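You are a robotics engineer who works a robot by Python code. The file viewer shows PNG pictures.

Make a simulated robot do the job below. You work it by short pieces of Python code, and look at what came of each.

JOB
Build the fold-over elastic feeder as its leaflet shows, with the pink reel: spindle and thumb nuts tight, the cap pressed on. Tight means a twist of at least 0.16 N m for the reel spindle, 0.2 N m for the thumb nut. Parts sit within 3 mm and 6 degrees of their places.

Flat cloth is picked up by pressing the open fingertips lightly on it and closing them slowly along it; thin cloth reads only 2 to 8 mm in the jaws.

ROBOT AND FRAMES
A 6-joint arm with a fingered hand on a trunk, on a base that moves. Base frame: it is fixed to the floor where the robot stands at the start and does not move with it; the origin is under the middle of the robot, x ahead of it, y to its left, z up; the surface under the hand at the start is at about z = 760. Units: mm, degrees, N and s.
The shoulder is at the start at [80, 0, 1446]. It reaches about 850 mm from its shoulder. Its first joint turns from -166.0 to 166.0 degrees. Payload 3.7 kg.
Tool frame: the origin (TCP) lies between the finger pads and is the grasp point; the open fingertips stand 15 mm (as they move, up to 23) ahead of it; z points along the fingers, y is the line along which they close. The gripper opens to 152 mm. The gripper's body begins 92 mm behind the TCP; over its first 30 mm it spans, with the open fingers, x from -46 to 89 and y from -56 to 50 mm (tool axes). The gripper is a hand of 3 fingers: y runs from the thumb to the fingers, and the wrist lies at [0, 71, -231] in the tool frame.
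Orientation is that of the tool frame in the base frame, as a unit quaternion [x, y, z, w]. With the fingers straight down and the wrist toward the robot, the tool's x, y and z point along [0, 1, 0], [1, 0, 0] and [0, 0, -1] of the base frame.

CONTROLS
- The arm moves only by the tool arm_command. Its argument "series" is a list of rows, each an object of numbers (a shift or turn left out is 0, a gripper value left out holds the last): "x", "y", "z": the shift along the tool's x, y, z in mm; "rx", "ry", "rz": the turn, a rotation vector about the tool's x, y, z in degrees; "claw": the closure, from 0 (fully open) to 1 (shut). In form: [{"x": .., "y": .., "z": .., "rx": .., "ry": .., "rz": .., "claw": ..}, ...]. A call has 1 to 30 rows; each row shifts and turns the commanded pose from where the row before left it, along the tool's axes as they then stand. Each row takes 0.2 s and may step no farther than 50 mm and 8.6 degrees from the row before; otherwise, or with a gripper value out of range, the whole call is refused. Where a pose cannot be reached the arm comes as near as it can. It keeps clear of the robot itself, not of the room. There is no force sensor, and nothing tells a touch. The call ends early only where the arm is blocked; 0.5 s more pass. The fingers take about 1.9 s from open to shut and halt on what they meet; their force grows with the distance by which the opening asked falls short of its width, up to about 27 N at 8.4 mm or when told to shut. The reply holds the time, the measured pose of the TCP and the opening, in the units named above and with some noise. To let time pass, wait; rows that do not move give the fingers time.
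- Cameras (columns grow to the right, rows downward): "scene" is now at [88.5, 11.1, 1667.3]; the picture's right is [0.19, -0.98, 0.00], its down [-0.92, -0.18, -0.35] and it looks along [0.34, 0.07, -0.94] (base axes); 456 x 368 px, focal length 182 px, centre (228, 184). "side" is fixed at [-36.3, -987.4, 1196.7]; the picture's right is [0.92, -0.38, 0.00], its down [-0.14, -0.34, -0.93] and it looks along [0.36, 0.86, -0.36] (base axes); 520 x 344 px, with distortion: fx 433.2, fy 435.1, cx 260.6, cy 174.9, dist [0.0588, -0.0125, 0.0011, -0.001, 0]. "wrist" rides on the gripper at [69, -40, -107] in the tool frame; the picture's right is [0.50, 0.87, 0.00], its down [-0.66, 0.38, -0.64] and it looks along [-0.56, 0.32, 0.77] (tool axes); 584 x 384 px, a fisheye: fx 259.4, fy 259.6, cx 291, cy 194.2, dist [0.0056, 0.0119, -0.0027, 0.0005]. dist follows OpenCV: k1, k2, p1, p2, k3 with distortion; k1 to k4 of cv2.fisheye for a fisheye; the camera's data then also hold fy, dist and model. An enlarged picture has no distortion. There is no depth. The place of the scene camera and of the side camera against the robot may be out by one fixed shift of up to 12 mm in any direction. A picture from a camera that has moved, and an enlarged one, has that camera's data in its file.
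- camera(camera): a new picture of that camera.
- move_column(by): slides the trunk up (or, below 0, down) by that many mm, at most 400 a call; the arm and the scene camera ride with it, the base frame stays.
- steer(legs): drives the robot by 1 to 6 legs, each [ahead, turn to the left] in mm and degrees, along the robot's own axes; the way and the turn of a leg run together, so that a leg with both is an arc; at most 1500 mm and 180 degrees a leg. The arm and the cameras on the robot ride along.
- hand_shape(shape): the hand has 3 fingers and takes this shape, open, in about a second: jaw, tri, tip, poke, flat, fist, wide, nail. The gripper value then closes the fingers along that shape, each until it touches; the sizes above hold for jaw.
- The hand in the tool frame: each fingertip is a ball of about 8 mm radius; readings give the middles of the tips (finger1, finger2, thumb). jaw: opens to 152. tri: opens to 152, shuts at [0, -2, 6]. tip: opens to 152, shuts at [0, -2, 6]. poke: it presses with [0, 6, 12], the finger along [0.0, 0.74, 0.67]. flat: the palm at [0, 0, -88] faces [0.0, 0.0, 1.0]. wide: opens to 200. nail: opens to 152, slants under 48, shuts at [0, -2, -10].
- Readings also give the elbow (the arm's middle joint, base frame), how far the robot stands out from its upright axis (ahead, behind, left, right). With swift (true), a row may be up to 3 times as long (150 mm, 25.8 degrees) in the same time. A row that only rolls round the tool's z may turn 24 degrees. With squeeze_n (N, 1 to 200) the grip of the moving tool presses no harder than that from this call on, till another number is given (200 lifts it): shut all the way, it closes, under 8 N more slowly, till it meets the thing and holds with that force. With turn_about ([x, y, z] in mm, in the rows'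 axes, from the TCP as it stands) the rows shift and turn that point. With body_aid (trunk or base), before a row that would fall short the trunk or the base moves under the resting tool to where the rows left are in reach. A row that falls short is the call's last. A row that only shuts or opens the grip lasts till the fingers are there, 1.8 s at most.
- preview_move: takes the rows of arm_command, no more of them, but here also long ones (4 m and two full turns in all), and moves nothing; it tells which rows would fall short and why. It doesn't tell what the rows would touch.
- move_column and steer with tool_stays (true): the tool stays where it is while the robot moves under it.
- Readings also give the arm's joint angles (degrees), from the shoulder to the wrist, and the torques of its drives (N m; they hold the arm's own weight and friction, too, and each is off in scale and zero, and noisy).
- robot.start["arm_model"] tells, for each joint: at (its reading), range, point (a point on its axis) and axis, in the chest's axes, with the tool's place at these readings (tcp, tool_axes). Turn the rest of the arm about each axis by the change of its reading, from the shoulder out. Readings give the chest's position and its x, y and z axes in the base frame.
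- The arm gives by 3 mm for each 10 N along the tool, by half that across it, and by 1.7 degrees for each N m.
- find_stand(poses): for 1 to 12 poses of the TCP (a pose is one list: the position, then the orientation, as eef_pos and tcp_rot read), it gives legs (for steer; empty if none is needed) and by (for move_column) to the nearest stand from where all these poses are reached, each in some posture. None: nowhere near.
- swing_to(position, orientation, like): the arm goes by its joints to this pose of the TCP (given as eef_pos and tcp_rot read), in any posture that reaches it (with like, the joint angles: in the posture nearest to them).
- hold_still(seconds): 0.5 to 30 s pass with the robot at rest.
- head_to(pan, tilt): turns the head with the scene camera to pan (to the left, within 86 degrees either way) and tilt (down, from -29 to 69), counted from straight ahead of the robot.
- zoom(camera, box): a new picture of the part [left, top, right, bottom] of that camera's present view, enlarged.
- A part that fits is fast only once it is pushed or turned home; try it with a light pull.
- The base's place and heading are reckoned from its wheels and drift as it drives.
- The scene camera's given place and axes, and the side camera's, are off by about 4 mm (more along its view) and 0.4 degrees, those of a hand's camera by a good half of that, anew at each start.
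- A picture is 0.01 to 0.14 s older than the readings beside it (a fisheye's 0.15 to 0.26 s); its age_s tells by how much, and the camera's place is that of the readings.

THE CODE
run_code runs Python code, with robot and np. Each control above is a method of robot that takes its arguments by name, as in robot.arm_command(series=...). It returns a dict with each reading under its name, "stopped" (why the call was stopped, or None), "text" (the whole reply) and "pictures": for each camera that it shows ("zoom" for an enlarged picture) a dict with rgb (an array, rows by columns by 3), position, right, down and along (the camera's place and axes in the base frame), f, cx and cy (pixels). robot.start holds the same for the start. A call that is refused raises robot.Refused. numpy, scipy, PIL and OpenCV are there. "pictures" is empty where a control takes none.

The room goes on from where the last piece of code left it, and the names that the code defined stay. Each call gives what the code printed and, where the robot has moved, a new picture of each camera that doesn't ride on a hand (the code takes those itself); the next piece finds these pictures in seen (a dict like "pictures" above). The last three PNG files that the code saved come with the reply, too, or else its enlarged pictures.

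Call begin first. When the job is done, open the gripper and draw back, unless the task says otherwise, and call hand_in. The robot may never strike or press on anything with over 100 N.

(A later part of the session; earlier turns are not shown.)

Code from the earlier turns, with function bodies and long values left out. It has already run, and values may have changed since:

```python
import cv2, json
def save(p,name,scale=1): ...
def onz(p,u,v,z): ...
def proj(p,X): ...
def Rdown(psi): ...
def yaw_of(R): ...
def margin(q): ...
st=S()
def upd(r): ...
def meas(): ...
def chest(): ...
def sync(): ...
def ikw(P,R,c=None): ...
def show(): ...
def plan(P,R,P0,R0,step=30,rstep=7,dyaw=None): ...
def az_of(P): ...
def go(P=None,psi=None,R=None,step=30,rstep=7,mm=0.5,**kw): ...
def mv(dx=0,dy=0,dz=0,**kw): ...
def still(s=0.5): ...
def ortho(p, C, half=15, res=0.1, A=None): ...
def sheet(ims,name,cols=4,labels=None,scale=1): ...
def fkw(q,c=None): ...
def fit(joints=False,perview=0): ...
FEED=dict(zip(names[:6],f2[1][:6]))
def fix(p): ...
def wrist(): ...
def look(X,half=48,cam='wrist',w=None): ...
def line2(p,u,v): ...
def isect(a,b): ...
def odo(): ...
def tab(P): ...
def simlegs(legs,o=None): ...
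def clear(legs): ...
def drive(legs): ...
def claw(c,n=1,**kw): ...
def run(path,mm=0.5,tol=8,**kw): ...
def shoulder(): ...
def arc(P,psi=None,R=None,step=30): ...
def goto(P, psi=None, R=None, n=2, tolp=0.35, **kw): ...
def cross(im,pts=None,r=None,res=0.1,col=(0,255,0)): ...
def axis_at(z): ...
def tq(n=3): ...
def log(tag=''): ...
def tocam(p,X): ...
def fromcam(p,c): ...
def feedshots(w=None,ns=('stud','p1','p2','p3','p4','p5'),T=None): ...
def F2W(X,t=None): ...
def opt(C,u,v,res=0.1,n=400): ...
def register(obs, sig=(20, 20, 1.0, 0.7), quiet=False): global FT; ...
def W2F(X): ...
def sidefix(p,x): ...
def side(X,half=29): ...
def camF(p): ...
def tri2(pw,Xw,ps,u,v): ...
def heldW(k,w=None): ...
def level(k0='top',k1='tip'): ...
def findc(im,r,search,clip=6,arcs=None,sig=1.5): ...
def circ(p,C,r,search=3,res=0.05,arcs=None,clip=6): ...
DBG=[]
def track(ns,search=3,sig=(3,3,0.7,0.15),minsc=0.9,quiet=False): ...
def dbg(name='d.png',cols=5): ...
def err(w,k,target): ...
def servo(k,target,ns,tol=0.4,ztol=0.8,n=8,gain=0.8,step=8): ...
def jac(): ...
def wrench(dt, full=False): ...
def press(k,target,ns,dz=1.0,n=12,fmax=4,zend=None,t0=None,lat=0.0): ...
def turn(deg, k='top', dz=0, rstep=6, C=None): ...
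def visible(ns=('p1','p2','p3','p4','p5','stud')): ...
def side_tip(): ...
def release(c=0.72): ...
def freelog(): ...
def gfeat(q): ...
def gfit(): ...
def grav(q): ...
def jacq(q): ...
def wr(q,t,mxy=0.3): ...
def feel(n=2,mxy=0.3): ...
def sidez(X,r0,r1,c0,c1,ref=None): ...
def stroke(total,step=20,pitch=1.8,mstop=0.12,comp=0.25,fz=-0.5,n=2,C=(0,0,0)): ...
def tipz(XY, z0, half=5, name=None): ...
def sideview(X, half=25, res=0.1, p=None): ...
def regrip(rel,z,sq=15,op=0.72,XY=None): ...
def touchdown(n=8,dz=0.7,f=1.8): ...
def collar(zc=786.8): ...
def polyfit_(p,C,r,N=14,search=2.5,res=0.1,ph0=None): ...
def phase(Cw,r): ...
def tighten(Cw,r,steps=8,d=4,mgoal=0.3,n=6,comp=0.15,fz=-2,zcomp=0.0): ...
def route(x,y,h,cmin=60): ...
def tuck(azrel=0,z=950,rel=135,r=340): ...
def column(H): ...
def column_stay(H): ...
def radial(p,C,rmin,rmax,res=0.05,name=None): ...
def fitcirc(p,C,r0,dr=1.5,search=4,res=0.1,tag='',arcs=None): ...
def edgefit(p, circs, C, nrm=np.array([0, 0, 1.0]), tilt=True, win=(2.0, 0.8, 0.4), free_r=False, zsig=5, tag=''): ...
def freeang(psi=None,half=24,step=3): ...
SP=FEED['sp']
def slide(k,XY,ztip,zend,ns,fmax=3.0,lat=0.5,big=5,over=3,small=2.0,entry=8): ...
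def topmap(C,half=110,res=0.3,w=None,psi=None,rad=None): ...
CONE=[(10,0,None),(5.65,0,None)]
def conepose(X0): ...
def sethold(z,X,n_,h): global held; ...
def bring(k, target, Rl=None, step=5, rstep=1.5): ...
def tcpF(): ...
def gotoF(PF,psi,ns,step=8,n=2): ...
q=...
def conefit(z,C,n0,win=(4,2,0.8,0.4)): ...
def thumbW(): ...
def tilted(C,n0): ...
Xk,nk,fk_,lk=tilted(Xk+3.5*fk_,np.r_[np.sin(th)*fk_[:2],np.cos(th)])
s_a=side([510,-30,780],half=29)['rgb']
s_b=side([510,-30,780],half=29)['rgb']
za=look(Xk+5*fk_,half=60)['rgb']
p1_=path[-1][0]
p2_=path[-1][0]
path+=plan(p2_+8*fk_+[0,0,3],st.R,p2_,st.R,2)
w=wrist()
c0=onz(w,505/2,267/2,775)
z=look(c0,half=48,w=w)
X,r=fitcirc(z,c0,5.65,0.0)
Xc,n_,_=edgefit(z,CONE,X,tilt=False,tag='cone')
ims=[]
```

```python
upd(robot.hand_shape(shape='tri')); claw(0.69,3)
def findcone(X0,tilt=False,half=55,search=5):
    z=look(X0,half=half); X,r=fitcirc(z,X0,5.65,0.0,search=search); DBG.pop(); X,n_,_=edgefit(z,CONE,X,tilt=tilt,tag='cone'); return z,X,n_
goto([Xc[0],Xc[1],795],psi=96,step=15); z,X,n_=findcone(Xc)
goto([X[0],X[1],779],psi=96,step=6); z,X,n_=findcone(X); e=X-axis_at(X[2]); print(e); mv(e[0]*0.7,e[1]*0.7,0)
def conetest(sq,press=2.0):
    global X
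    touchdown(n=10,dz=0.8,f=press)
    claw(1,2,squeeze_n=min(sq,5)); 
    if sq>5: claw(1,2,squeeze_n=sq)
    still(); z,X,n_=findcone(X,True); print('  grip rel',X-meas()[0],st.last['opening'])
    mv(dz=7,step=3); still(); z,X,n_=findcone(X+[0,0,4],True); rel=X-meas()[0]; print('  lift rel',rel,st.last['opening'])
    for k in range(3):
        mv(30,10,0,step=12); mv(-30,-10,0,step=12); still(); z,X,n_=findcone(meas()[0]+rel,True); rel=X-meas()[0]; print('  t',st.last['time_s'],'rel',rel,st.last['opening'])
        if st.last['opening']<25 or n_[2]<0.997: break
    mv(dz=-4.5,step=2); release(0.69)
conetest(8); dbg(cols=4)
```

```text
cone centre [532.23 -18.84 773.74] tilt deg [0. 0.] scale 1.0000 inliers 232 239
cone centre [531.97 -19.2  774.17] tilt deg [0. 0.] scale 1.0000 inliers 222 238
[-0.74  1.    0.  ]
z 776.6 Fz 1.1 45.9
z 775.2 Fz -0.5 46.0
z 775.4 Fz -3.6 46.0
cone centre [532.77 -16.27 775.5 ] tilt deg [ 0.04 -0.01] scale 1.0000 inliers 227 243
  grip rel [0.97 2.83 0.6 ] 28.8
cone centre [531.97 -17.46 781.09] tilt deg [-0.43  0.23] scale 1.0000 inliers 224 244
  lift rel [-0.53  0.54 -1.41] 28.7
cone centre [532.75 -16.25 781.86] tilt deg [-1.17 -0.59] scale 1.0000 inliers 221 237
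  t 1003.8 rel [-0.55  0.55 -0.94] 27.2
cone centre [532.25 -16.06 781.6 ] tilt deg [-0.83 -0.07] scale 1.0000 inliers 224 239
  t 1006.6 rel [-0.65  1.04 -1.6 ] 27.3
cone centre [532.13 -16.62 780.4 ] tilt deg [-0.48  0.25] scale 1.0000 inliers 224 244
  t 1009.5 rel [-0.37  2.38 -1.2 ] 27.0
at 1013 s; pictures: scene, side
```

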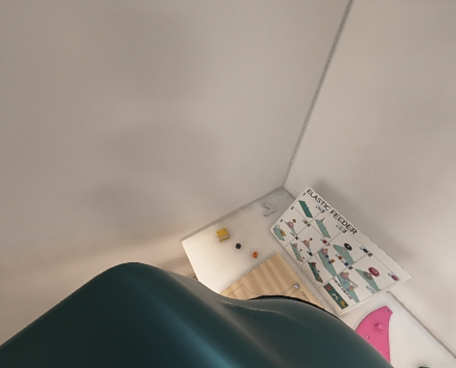

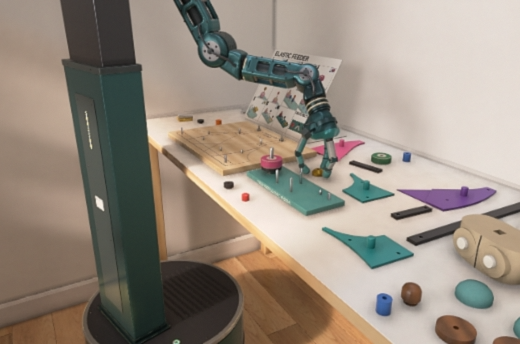

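```python
DBG.clear(); z,Xc,n_=findcone(X-[0,0,6]); DBG.clear()
mv(dz=60,step=15); t=F2W(SP); go([470,-5,872],step=20); go([t[0],t[1],869],step=20); still(); track(['p1','p3']); t=F2W(SP); print(meas()[0]-t)
go([470,-5,872],step=20); goto([Xc[0],Xc[1],800],psi=96,step=20)
goto([Xc[0],Xc[1],779],psi=96,step=6); z,X,n_=findcone(Xc); e=X-axis_at(X[2]); print(e); mv(e[0]*0.7,e[1]*0.7,0)
touchdown(n=10,dz=0.8,f=2.0)
claw(1,2,squeeze_n=5); claw(1,1,squeeze_n=8)
mv(dz=7,step=3.5); still(); z,X,n_=findcone(X+[0,0,5],True); rel=X-meas()[0]; print('lift rel',rel,st.last['opening'])
assert n_[2]>0.999 and rel[2]>-2.6 and st.last['opening']>26.5
sethold(z,X,n_,16); off=st.P-meas()[0]; goal=t+[0,0,5.5]-(X-16*n_-meas()[0])+off
a_=np.array([st.P[0]-10,st.P[1]+2,832]); b_=np.array([470,-4,goal[2]+3])
run(plan(a_,st.R,st.P,st.R,20)+plan(b_,st.R,a_,st.R,22)+plan(goal,st.R,b_,st.R,18))
w=track(['p1','p3'],quiet=True); z,X,n_=findcone(heldW('top',w),True); sethold(z,X,n_,16); e=err(w,'bot',SP); print('e',e,'rel',X-meas()[0],st.last['opening'])
if n_[2]>0.995 and st.last['opening']>22:
    for i in range(2):
        if np.linalg.norm(e[:2])<0.9: break
        mv(e[0]*0.85,e[1]*0.85,e[2]+3); w=track(['p1','p3'],quiet=True); e=err(w,'bot',SP); print('e',e)
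    mv(e[0]*0.5,e[1]*0.5,e[2]-9,step=3); print(feel(1),st.last['opening'])
dbg(cols=4); save(sideview(SP+[0,0,-5],half=40,res=0.1),'b.png')
```

```text
cone centre [531.01 -17.52 774.18] tilt deg [0. 0.] scale 1.0000 inliers 224 244
FT [-4.73  6.4  -0.67  0.17] res [0.05 0.06]
[ 1.98 -2.77 22.67]
cone centre [531.61 -16.95 774.78] tilt deg [0. 0.] scale 1.0000 inliers 215 236
[-0.29 -0.24  0.  ]
z 776.8 Fz 0.3 45.8
z 777.4 Fz 0.6 45.8
z 775.3 Fz -1.5 46.8
z 775.4 Fz -3.4 46.3
cone centre [531.91 -15.34 781.18] tilt deg [0.45 0.52] scale 1.0000 inliers 231 243
lift rel [ 2.31  0.46 -0.22] 29.9
cone centre [403.67   7.97 863.51] tilt deg [-1.13  0.99] scale 1.0000 inliers 235 243
e [-2.86  1.79 -3.85] rel [ 0.87  2.77 -2.89] 29.1
e [ 2.45 -0.11 -3.2 ]
e [ 1.13 -0.46 -2.9 ]
[-0.42  0.91  1.11 -0.2  -0.08  0.02] 29.1
at 1040 s; pictures: scene, side, b.png
```

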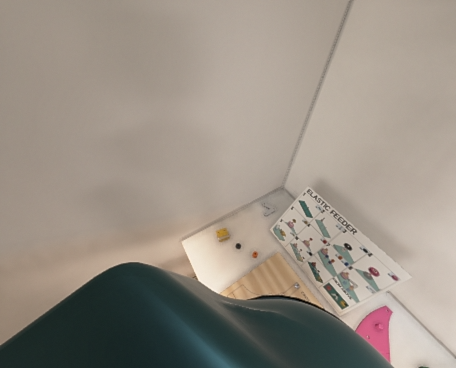

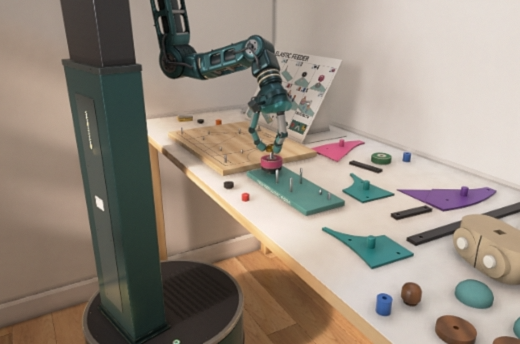

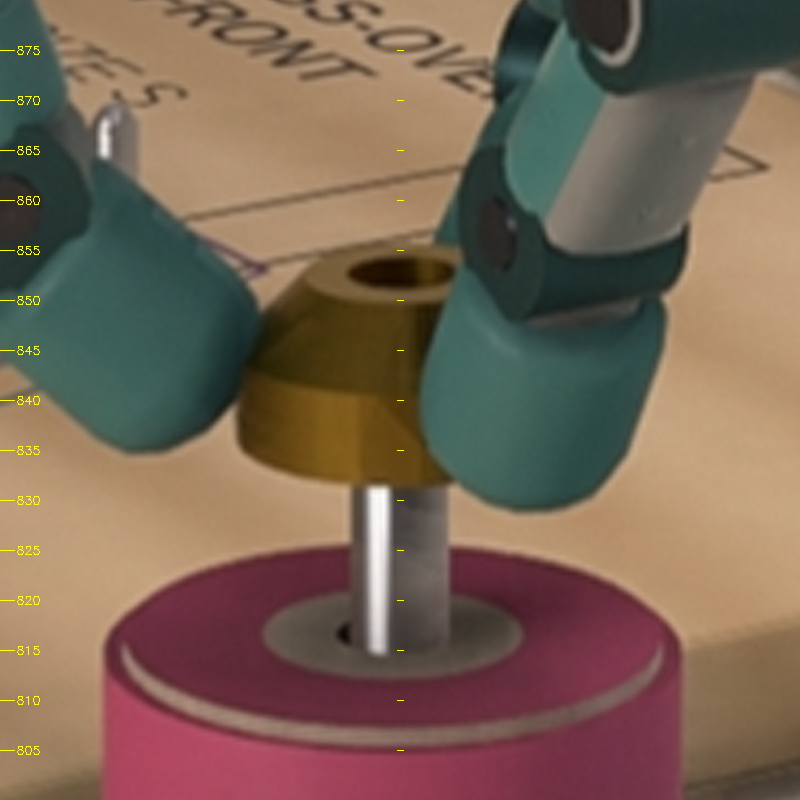

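```python
claw(1,1,squeeze_n=5)
zb,W=slide('bot',SP,845,816.3,['p1','p3'],fmax=2,big=4,entry=5)
DBG.clear(); ims=[sideview([SP[0],SP[1],820],half=45,res=0.15)]
if zb<821:
    release(0.69); mv(dz=45,step=8); still(); ims.append(sideview([SP[0],SP[1],820],half=45,res=0.15))
sheet(ims,'b.png',cols=2)
```

```text
0 zb 832.3 e [0.   0.02] F [-0.67 -0.06  0.54] open 29.3
1 zb 828.2 e [-0.65 -0.92] F [-0.14 -0.25 -0.26] open 29.3
2 zb 824.2 e [ 0.13 -0.79] F [ 0.02 -0.24 -0.14] open 29.4
3 zb 819.4 e [0.28 0.21] F [-0.51 -0.37  0.28] open 29.4
4 zb 818.0 e [0.18 0.2 ] F [-0.62 -0.01  0.28] open 27.7
5 zb 817.2 e [-0.38 -0.36] F [-0.21 -0.72  0.16] open 28.3
6 zb 816.4 e [-0.31 -0.29] F [-0.62  0.04 -0.24] open 28.4
7 zb 816.0 e [-0.36 -0.16] F [-0.8  -0.46 -0.66] open 28.1
8 zb 815.2 e [0.14 0.66] F [-1.44 -0.66 -3.7 ] open 28.8
contact
at 1063 s; pictures: scene, side, b.png
```

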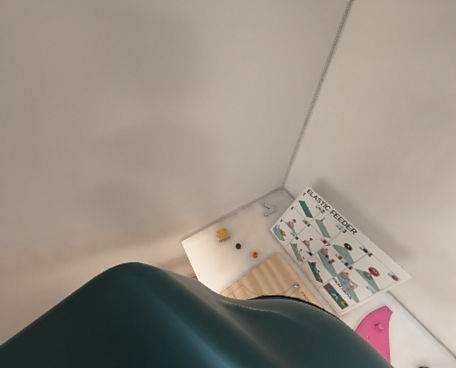

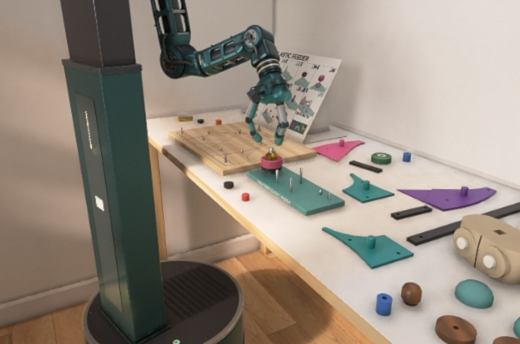

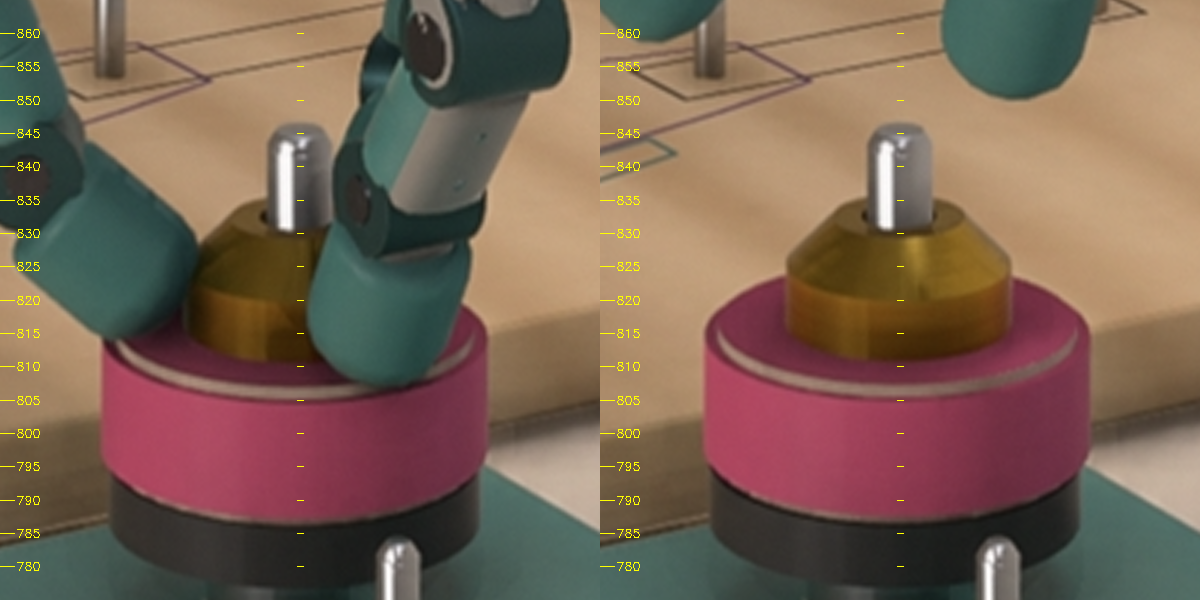

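```python
CAPF=np.array([294.5,-100.8,770.]); c=F2W(CAPF); mv(dz=15)
arc([c[0],c[1],880],psi=az_of(c)+140); goto([c[0],c[1],815],psi=az_of(c)+140,step=15); show()
vs=visible(('p1','p2','p3','p4','p5')); w=track(vs); print(vs); DBG.clear(); save(w,'a.png',2)
z=look(F2W(CAPF),half=48,w=w); save(z,'b.png',1.5)
ps=side(CAPF); save(sideview(CAPF,half=20,res=0.05,p=ps),'c.png')
```

```text
t 1068.3 P [291.1 -96.  815.6] yaw 61.6 err [ 0.51 -1.23  0.6 ] [-0.36 -0.03  0.06] open 47.3 q [91.6, 11.2, 0.0, 84.2, -30.5, -68.4, -128.3] chest [132.7, 284.9, 1383.2]
FT [-6.16  7.16 -0.31  0.12] res [0.02 0.02]
['p1', 'p2', 'p4']
at 1068 s; pictures: scene, side, a.png, b.png, c.png
```

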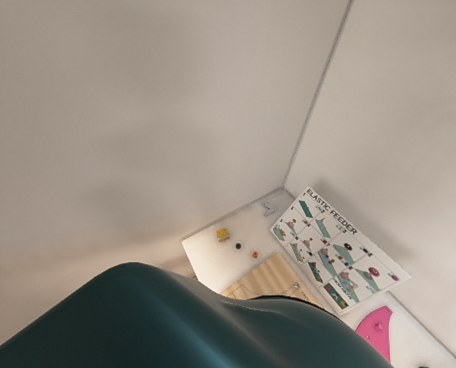

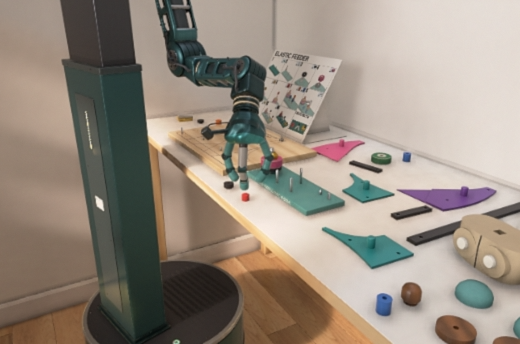

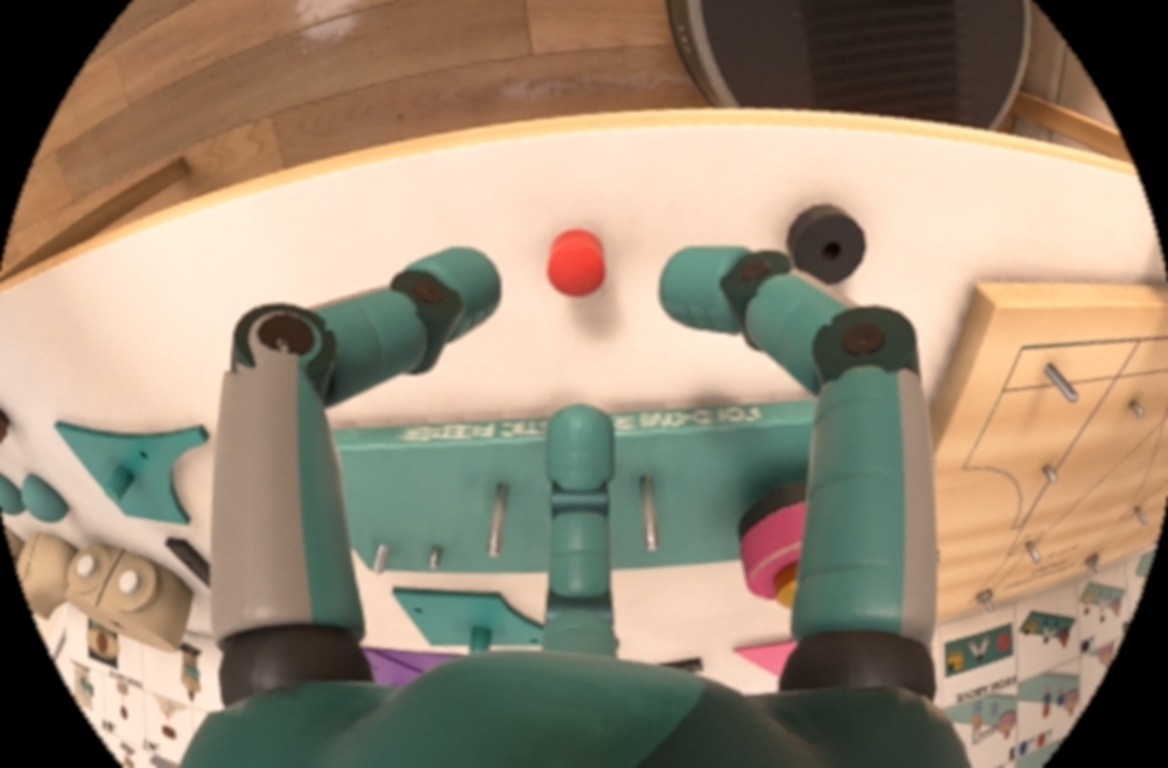

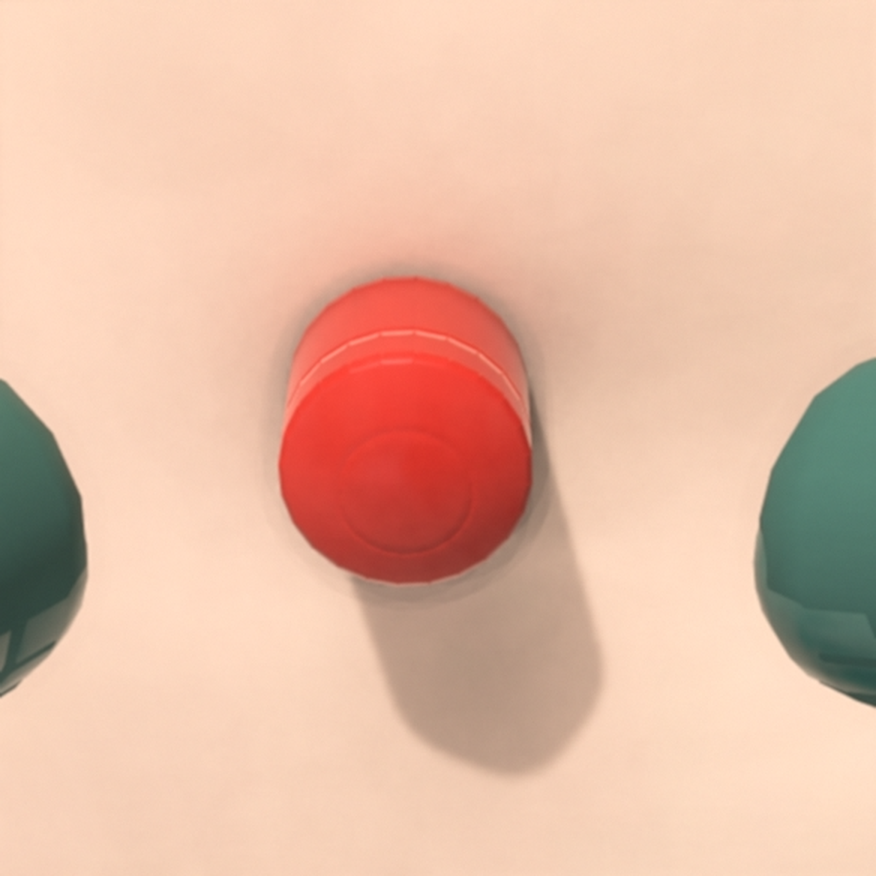

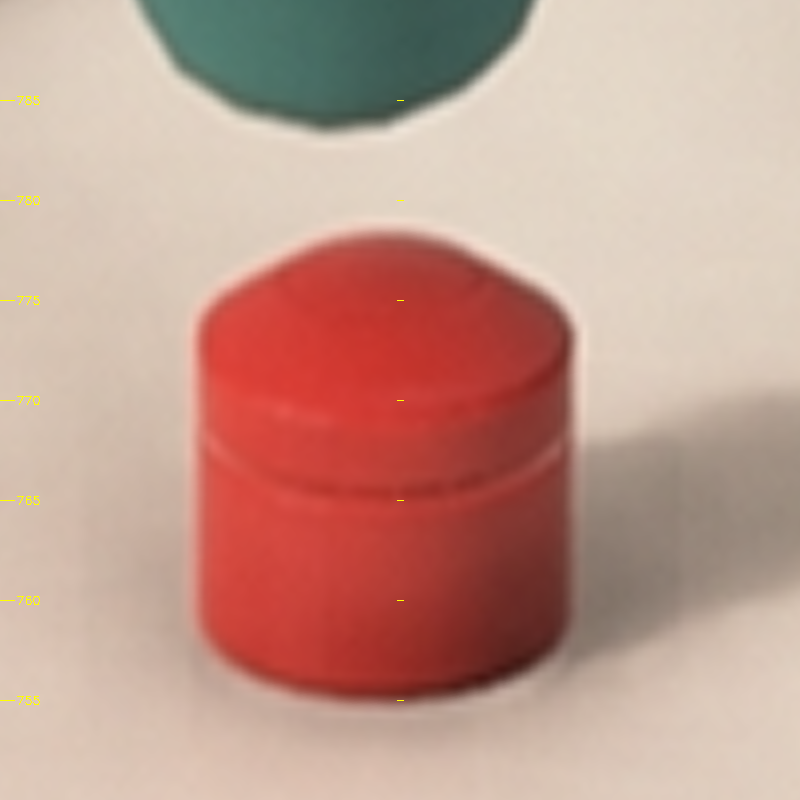

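```python
def camang(): return yaw_of(meas()[1])+120
def arcs(c,half,step=3): return [c+a for a in np.arange(-half,half+0.1,step)]
def capcircs(heldq=False):
    ca=camang()
    if heldq: return [(9.5,0,arcs(ca,22,2)+arcs(ca+120,20,2)+arcs(ca-120,20,2)),(9.5,-14,arcs(ca,20,2)),(9.5,-4,arcs(ca,18,2))]
    return [(9.5,0,arcs(ca+180,85)),(9.5,-14,arcs(ca,65)),(9.5,-4,arcs(ca,60))]
c=onz(z,406/1.5,468/1.5,773.3); X,n_,_=edgefit(z,capcircs(),c,tilt=False,win=(1.0,0.6,0.3),tag='cap'); print(W2F(X))
claw(0.76,2); psi_c=az_of(c)+140
goto([X[0],X[1],780],psi=psi_c,step=8); z=look(X,half=48); X,r=fitcirc(z,X,9.5,0,arcs=[(-(a)-90)%360 for a in arcs(camang()+180,85)]); DBG.pop()
X,n_,_=edgefit(z,capcircs(),X,tilt=False,win=(1.0,0.6,0.3),tag='cap'); e=X-axis_at(X[2]); print(e)
mv(e[0]*0.8,e[1]*0.8,0); touchdown(n=10,dz=0.8,f=1.2); mv(dz=0.8)
claw(1,2,squeeze_n=4); claw(1,2,squeeze_n=12); still(); print(st.last['opening'],st.last['fingertips'],feel(2))
mv(dz=25,step=6); still(); a=axis_at(meas()[0][2]-3); z=look(a,half=48); dbg(); save(z,'a.png',1.5)
PF=tcpF(); save(sideview(PF+[0,0,-5],half=25,res=0.0625),'c.png'); print(PF)
```

```text
cap centre [289.07 -96.28 770.07] tilt deg [0. 0.] scale 1.0000 inliers 142 144
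[ 295.22 -103.16  770.37]
cap centre [290.19 -97.3  771.18] tilt deg [0. 0.] scale 1.0000 inliers 122 146
[ 2.6  -1.06  0.  ]
z 779.0 Fz 0.3 36.3
z 777.5 Fz 0.4 36.3
z 777.0 Fz 0.0 36.3
z 777.2 Fz 0.5 36.3
z 776.1 Fz -1.3 36.3
14.7 [[13.8, 7.9, 5.8], [-12.5, 8.3, 5.4], [-0.5, -14.0, 6.0]] [-0.24 -0.1   0.16  0.04 -0.07  0.02]
[ 295.26 -103.48  800.61]
at 1088 s; pictures: scene, side, d.png, a.png, c.png
```

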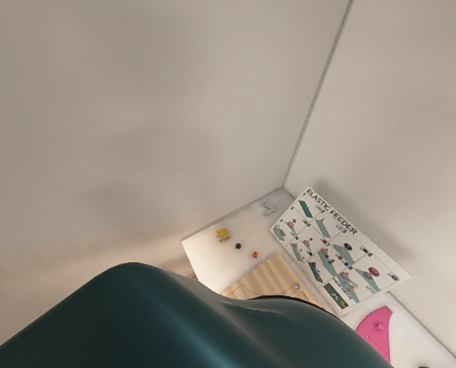

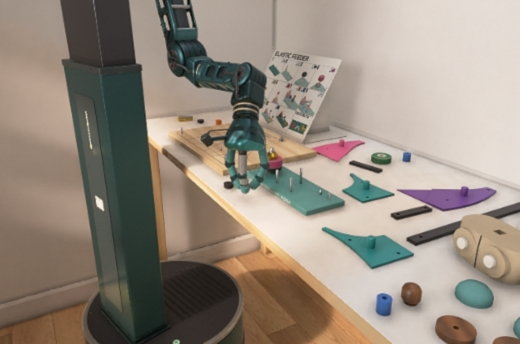

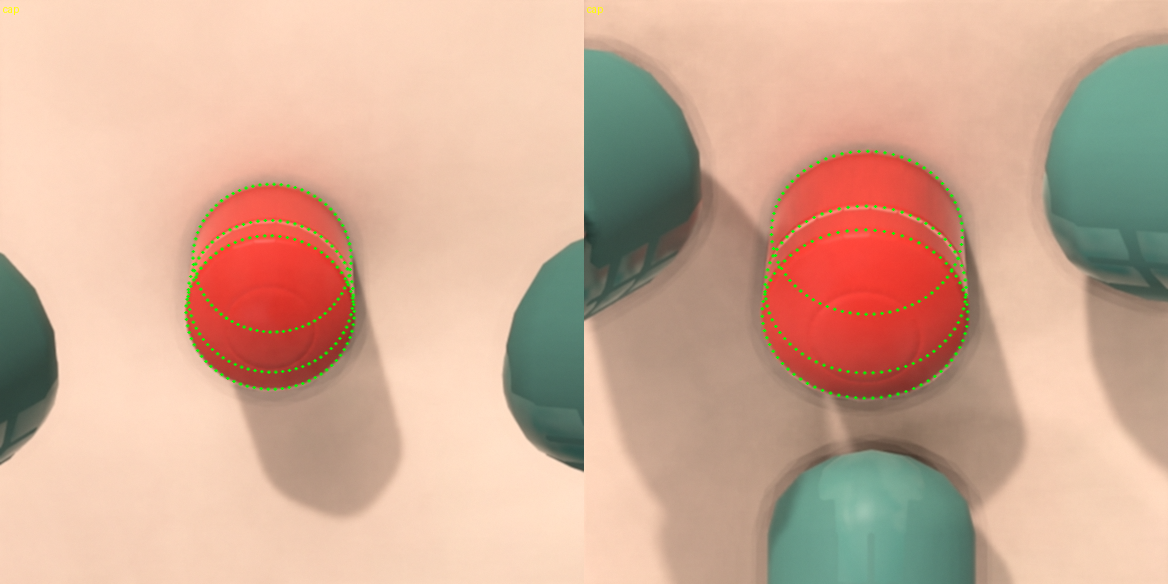

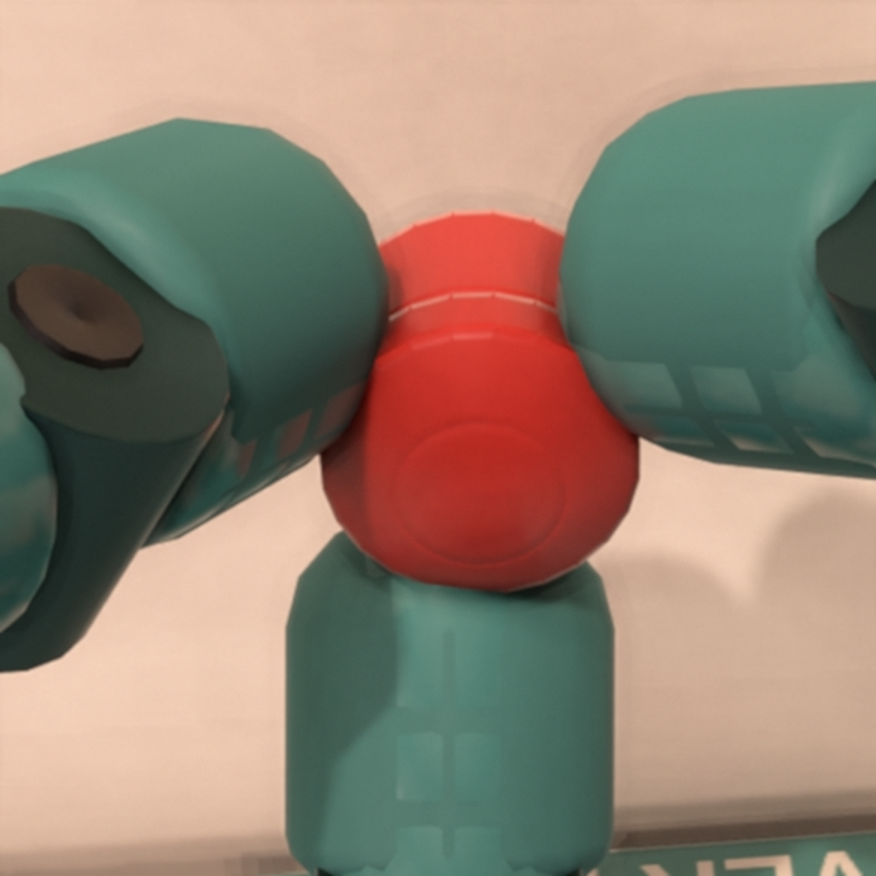

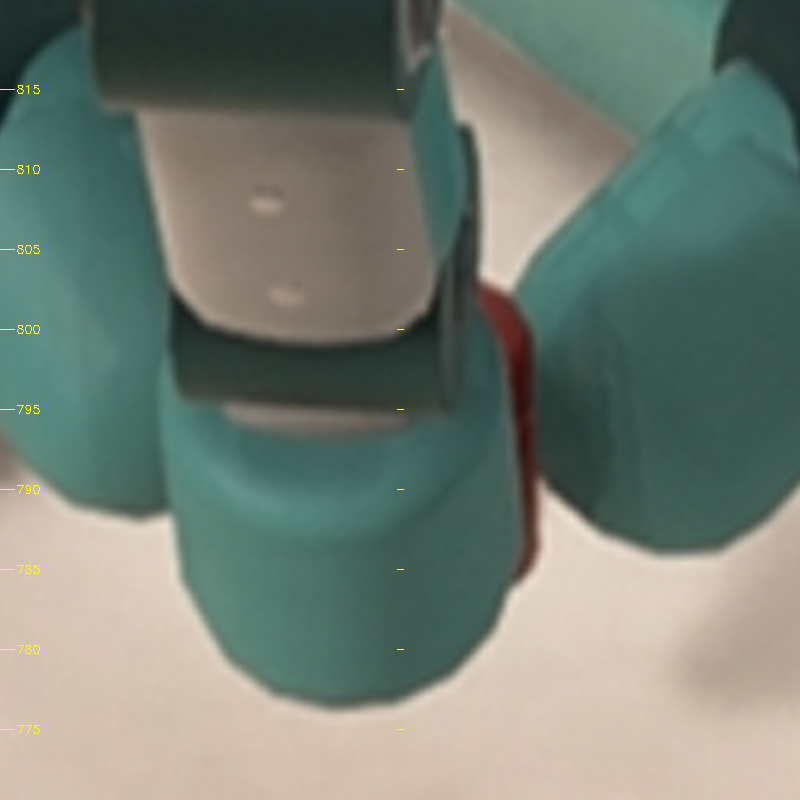

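```python
RC=9.32
def capcircs():
    ca=camang(); return [(RC,0,arcs(ca,22,2)+arcs(ca+110,22,2)+arcs(ca-110,22,2)+arcs(ca+180,40)),(RC,-14,arcs(ca,26,2)),(RC,-4,arcs(ca,26,2))]
c=onz(z,480/1.5,462/1.5,meas()[0][2]-4); X,n_,_=edgefit(z,capcircs(),c,tilt=False,win=(1.0,0.5,0.3),tag='cap'); print(X-meas()[0])
X2,n2,_=edgefit(z,capcircs(),X,tilt=True,win=(0.5,0.3),tag='cap tilt'); print(X2-meas()[0]); sethold(z,X,n_,14)
mv(dz=40,step=12); column(1470); t=F2W(SP); show()
cp,cR=chest(); print([(p,None if (q:=ikw([t[0],t[1],868],Rdown(p))) is None else round(float(margin(q)))) for p in (0,6,15,25)])
arc([t[0],t[1],900],psi=40,step=20); goto([t[0],t[1],872],psi=10,step=8); print(visible(('p1','p2','p3','p4','p5')))
w=wrist(); save(w,'a.png',2); dbg()
```

```text
cap centre [289.11 -94.36 799.49] tilt deg [0. 0.] scale 1.0000 inliers 82 125
[ 0.01  2.24 -0.81]
cap tilt centre [289.69 -94.33 798.56] tilt deg [-4.07  0.32] scale 1.0000 inliers 108 132
[ 0.59  2.27 -1.74]
t 1090.8 P [289.1 -96.8 928.7] yaw 60.7 err [0. 0. 0.] [0. 0. 0.] open 14.3 q [91.8, 11.5, 0.0, 89.4, -29.8, -73.6, -130.6] chest [131.4, 285.3, 1471.4]
[(0, 5), (6, 7), (15, 11), (25, 16)]
['p3', 'p4', 'p5']
at 1097 s; pictures: scene, side, a.png, d.png
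```

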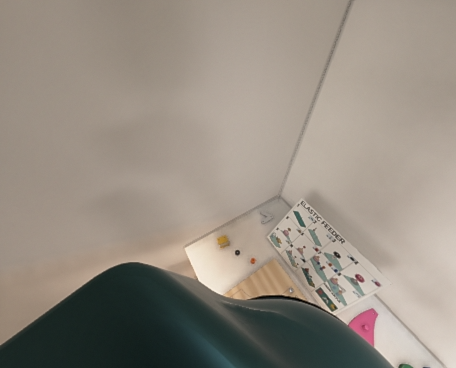

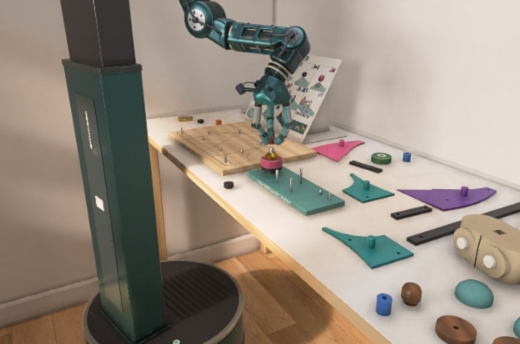

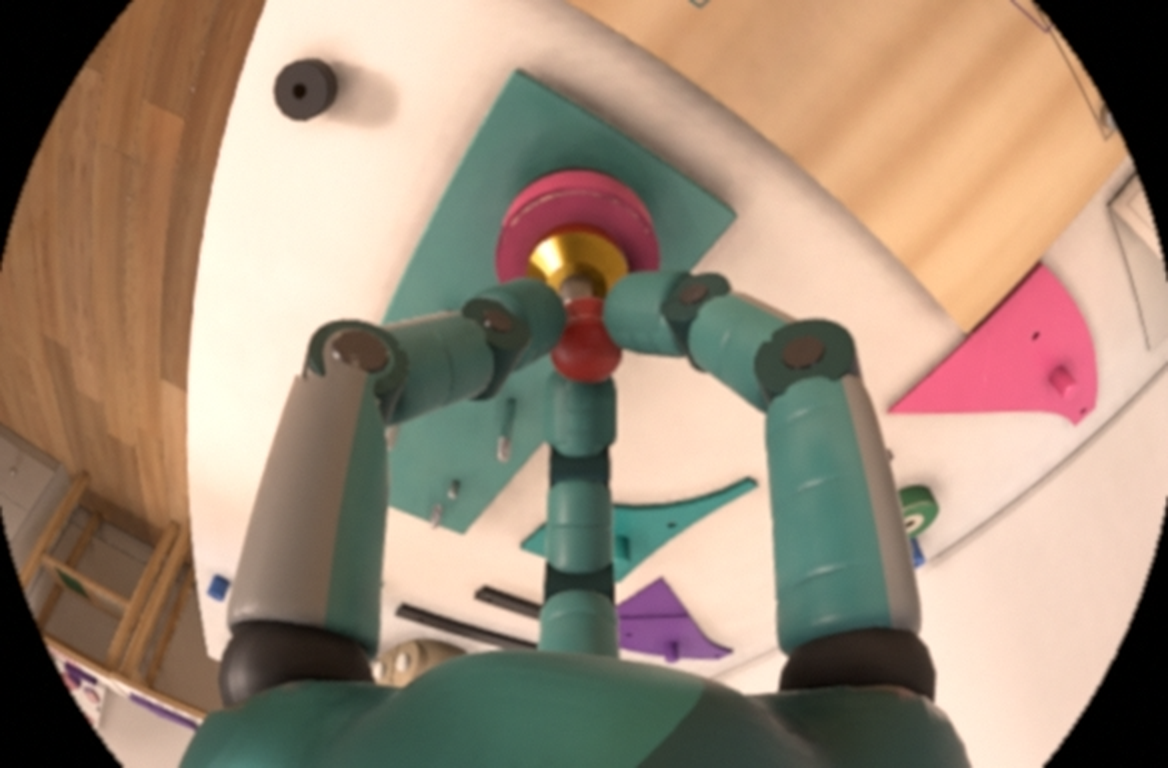

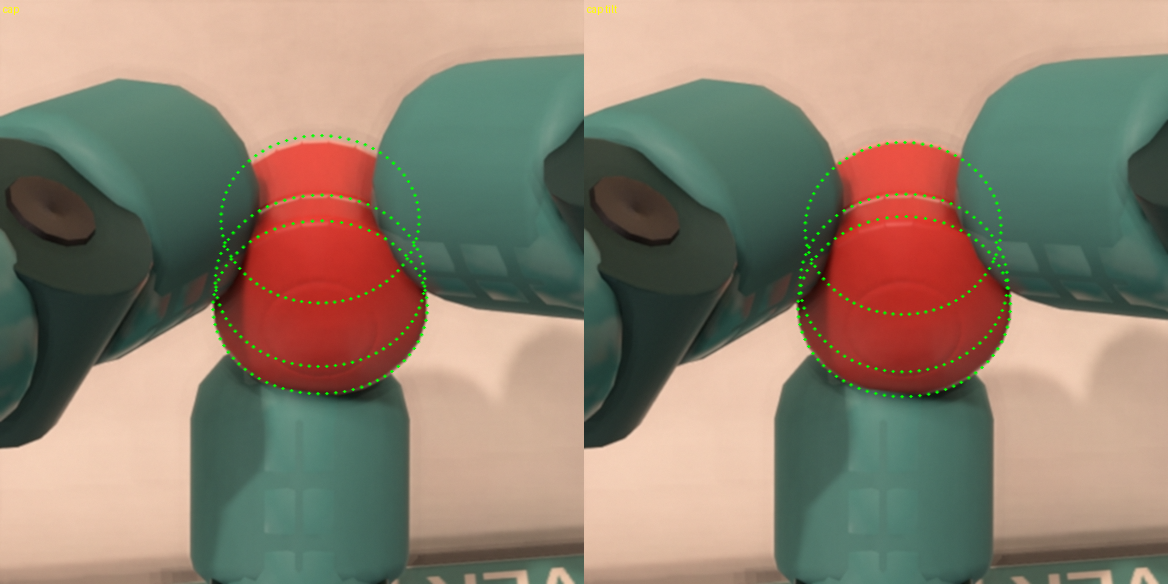

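```python
w=track(['p3','p4','p5'],search=3.5); z=look(heldW('top',w),half=48,w=w)
X,n_,_=edgefit(z,capcircs(),heldW('top',w),tilt=False,win=(0.8,0.5,0.3),tag='cap'); XF=W2F(X); print(XF-SP)
ps=side(SP+[0,0,10]); im=sideview(SP+[0,0,12],half=22,res=0.05,p=ps)
d=SP-ps['position']; d[2]=0; d/=np.linalg.norm(d); rr=np.array([d[1],-d[0],0])
def toside(Xf,C,half,res):
    o=ps['position']; t=((C-o)@d)/((Xf-o)@d); Y=o+(Xf-o)*t-C; n=int(2*half/res); return ((n-1)/2+Y@rr/res,(n-1)/2-Y[2]/res)
for h in (0,-4,-14):
    for a in range(0,360,10):
        u_,v_=toside(XF+[RC*np.cos(np.radians(a)),RC*np.sin(np.radians(a)),h],SP+[0,0,12],22,0.05); cv2.circle(im,(int(u_),int(v_)),1,(0,255,0),-1)
save(im,'b.png'); dbg(cols=4); save(z,'a.png',1.5)
```

```text
FT [-4.49  4.42 -0.38 -0.  ] res [0.62 1.43 0.85]
cap centre [404.11  10.81 871.25] tilt deg [0. 0.] scale 1.0000 inliers 92 125
[ 0.25  4.05 26.64]
at 1097 s; pictures: b.png, a.png
```

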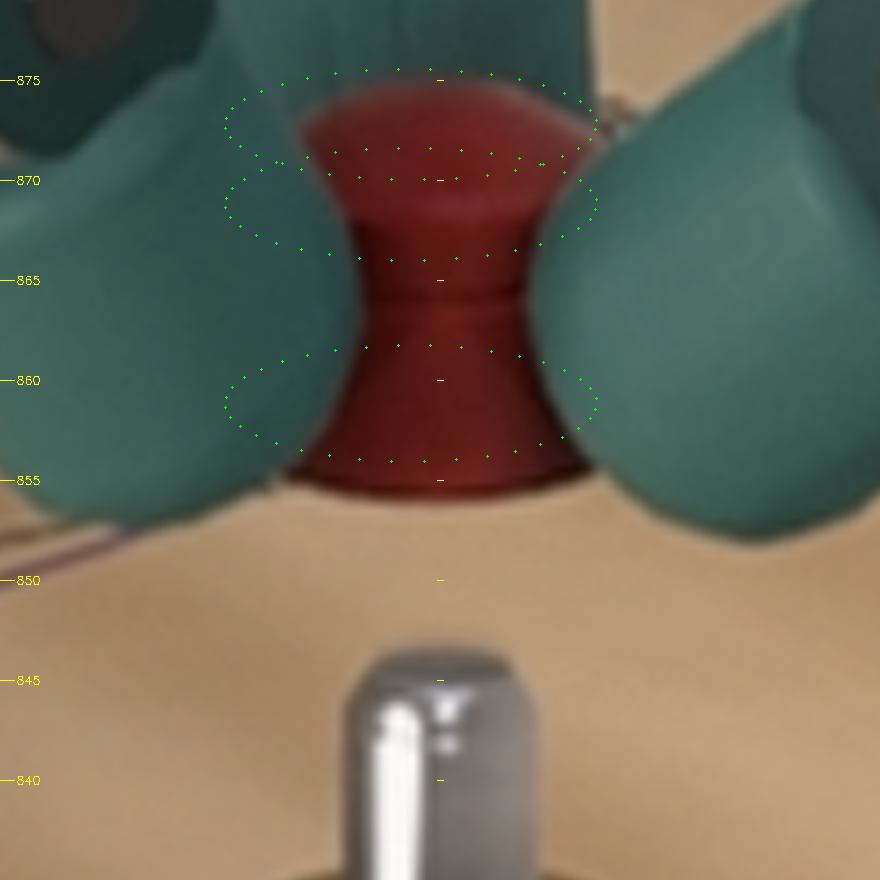

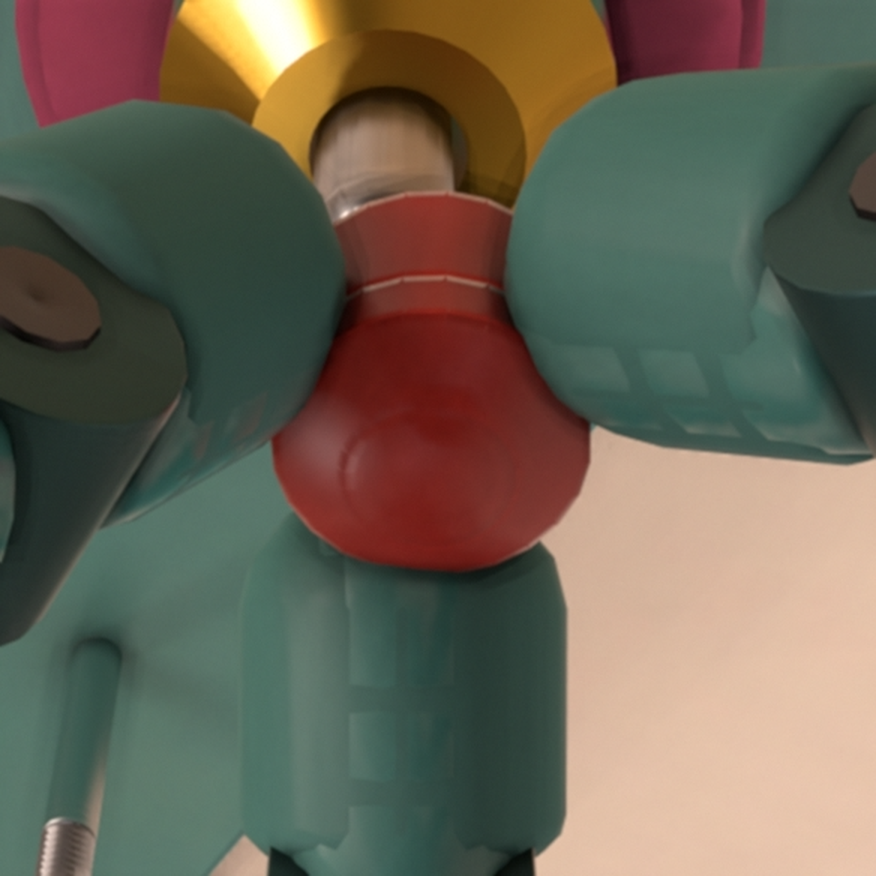

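```python
FT=np.array([-5,5.5,-0.3,0.15]); w=wrist(); sh=feedshots(w,('p2','p3','p4','p5'))
ims=[cross(ortho(zz,F2W(FEED[n]),10,0.05)) for n,zz in sh.items()]
sheet(ims,'b.png',cols=4,labels=list(sh))
zc=look(F2W([SP[0],SP[1],832.5]),w=w); save(cross(ortho(zc,F2W([SP[0],SP[1],832.5]),16,0.04),r=[4.85,10],res=0.04),'a.png')
```

```text
at 1097 s; pictures: b.png, a.png
```

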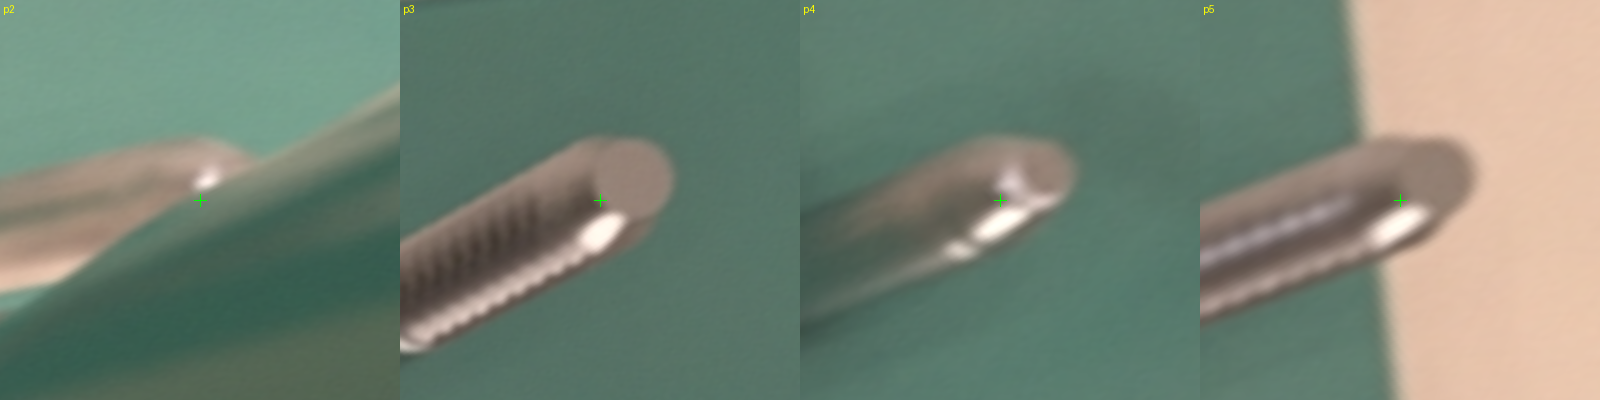

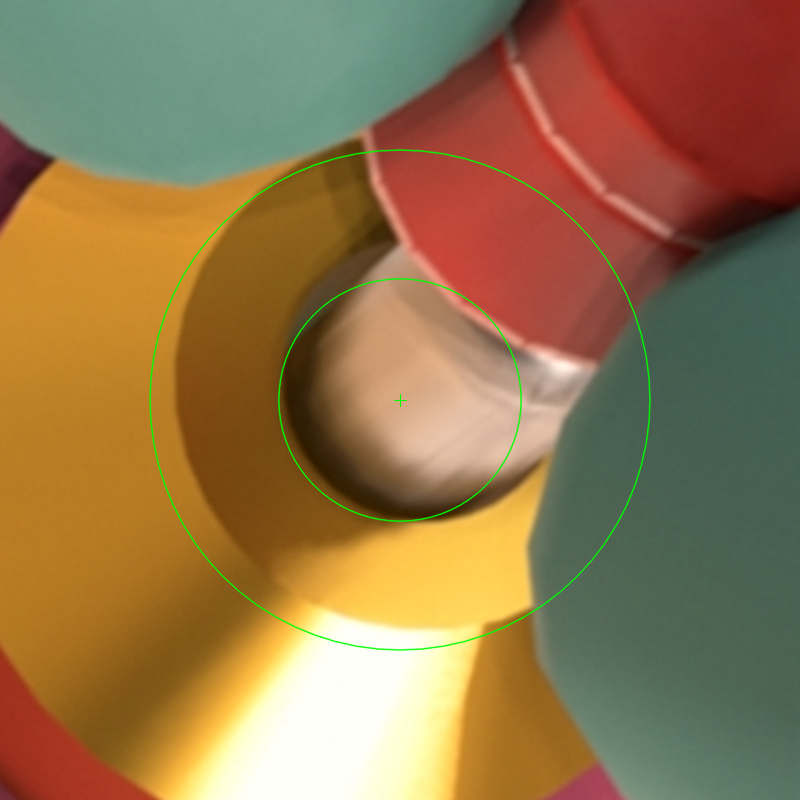

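```python
FEED['ring']=np.array([SP[0],SP[1],832.5])
register([('p3',sh['p3'],opt(F2W(FEED['p3']),234,177.5,0.05)),('p5',sh['p5'],opt(F2W(FEED['p5']),235,176,0.05))],sig=(3,3,0.7,0.1))
print('ring',W2F(opt(F2W(FEED['ring'],np.array([-5,5.5,-0.3,0.15])),425,378.5,0.04,800))-FEED['ring'])
Ys=SP+rr*0.05+[0,0,871.1-845]; us,vs_=proj(ps,Ys)[0]
Xt,e=tri2(camF(z),W2F(X),ps,us,vs_); print(Xt-SP,e,'was',W2F(X)-SP,'rel',F2W(Xt)-meas()[0])
sethold(z,F2W(Xt),np.array([0,0,1.]),14.3)
sync(); go(psi=96); still(); servo('bot',SP+[0,0,2.5],['p1','p3'],tol=0.45)
dbg(); save(sideview(SP+[0,0,5],half=22,res=0.05),'b.png'); save(look(heldW('bot'),half=48),'a.png',1.5)
```

```text
FT [-3.95  3.88 -0.19  0.18] res [0.01 0.01]
ring [-0.16  0.61 -0.11]
[ 1.28  3.52 24.73] [0.37668166909861917, 0.3766816690985729] was [ 0.04  4.66 26.44] rel [ 2.76 -1.94 -1.26]
0 e [ 0.22 -2.84 -6.63] FT [-4.79  6.7  -0.53  0.04]
1 e [ 1.18 -1.12 -1.1 ] FT [-4.51  6.61 -0.22  0.11]
2 e [-0.53 -0.37  0.55] FT [-3.11  7.78  0.32  0.08]
3 e [-0.59 -0.36  0.64] FT [-3.1   7.92  0.41  0.11]
4 e [0.52 0.1  0.01] FT [-3.49  5.89  0.56  0.14]
5 e [-0.25  0.6  -1.22] FT [-5.12  6.74  0.51  0.2 ]
6 e [0.87 0.15 0.28] FT [-4.33  6.78  0.67  0.15]
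7 e [-0.23  0.82  0.67] FT [-5.77  5.67 -0.82  0.06]
end [ 0.42 -0.48 -0.49]
at 1111 s; pictures: scene, side, d.png, b.png, a.png
```

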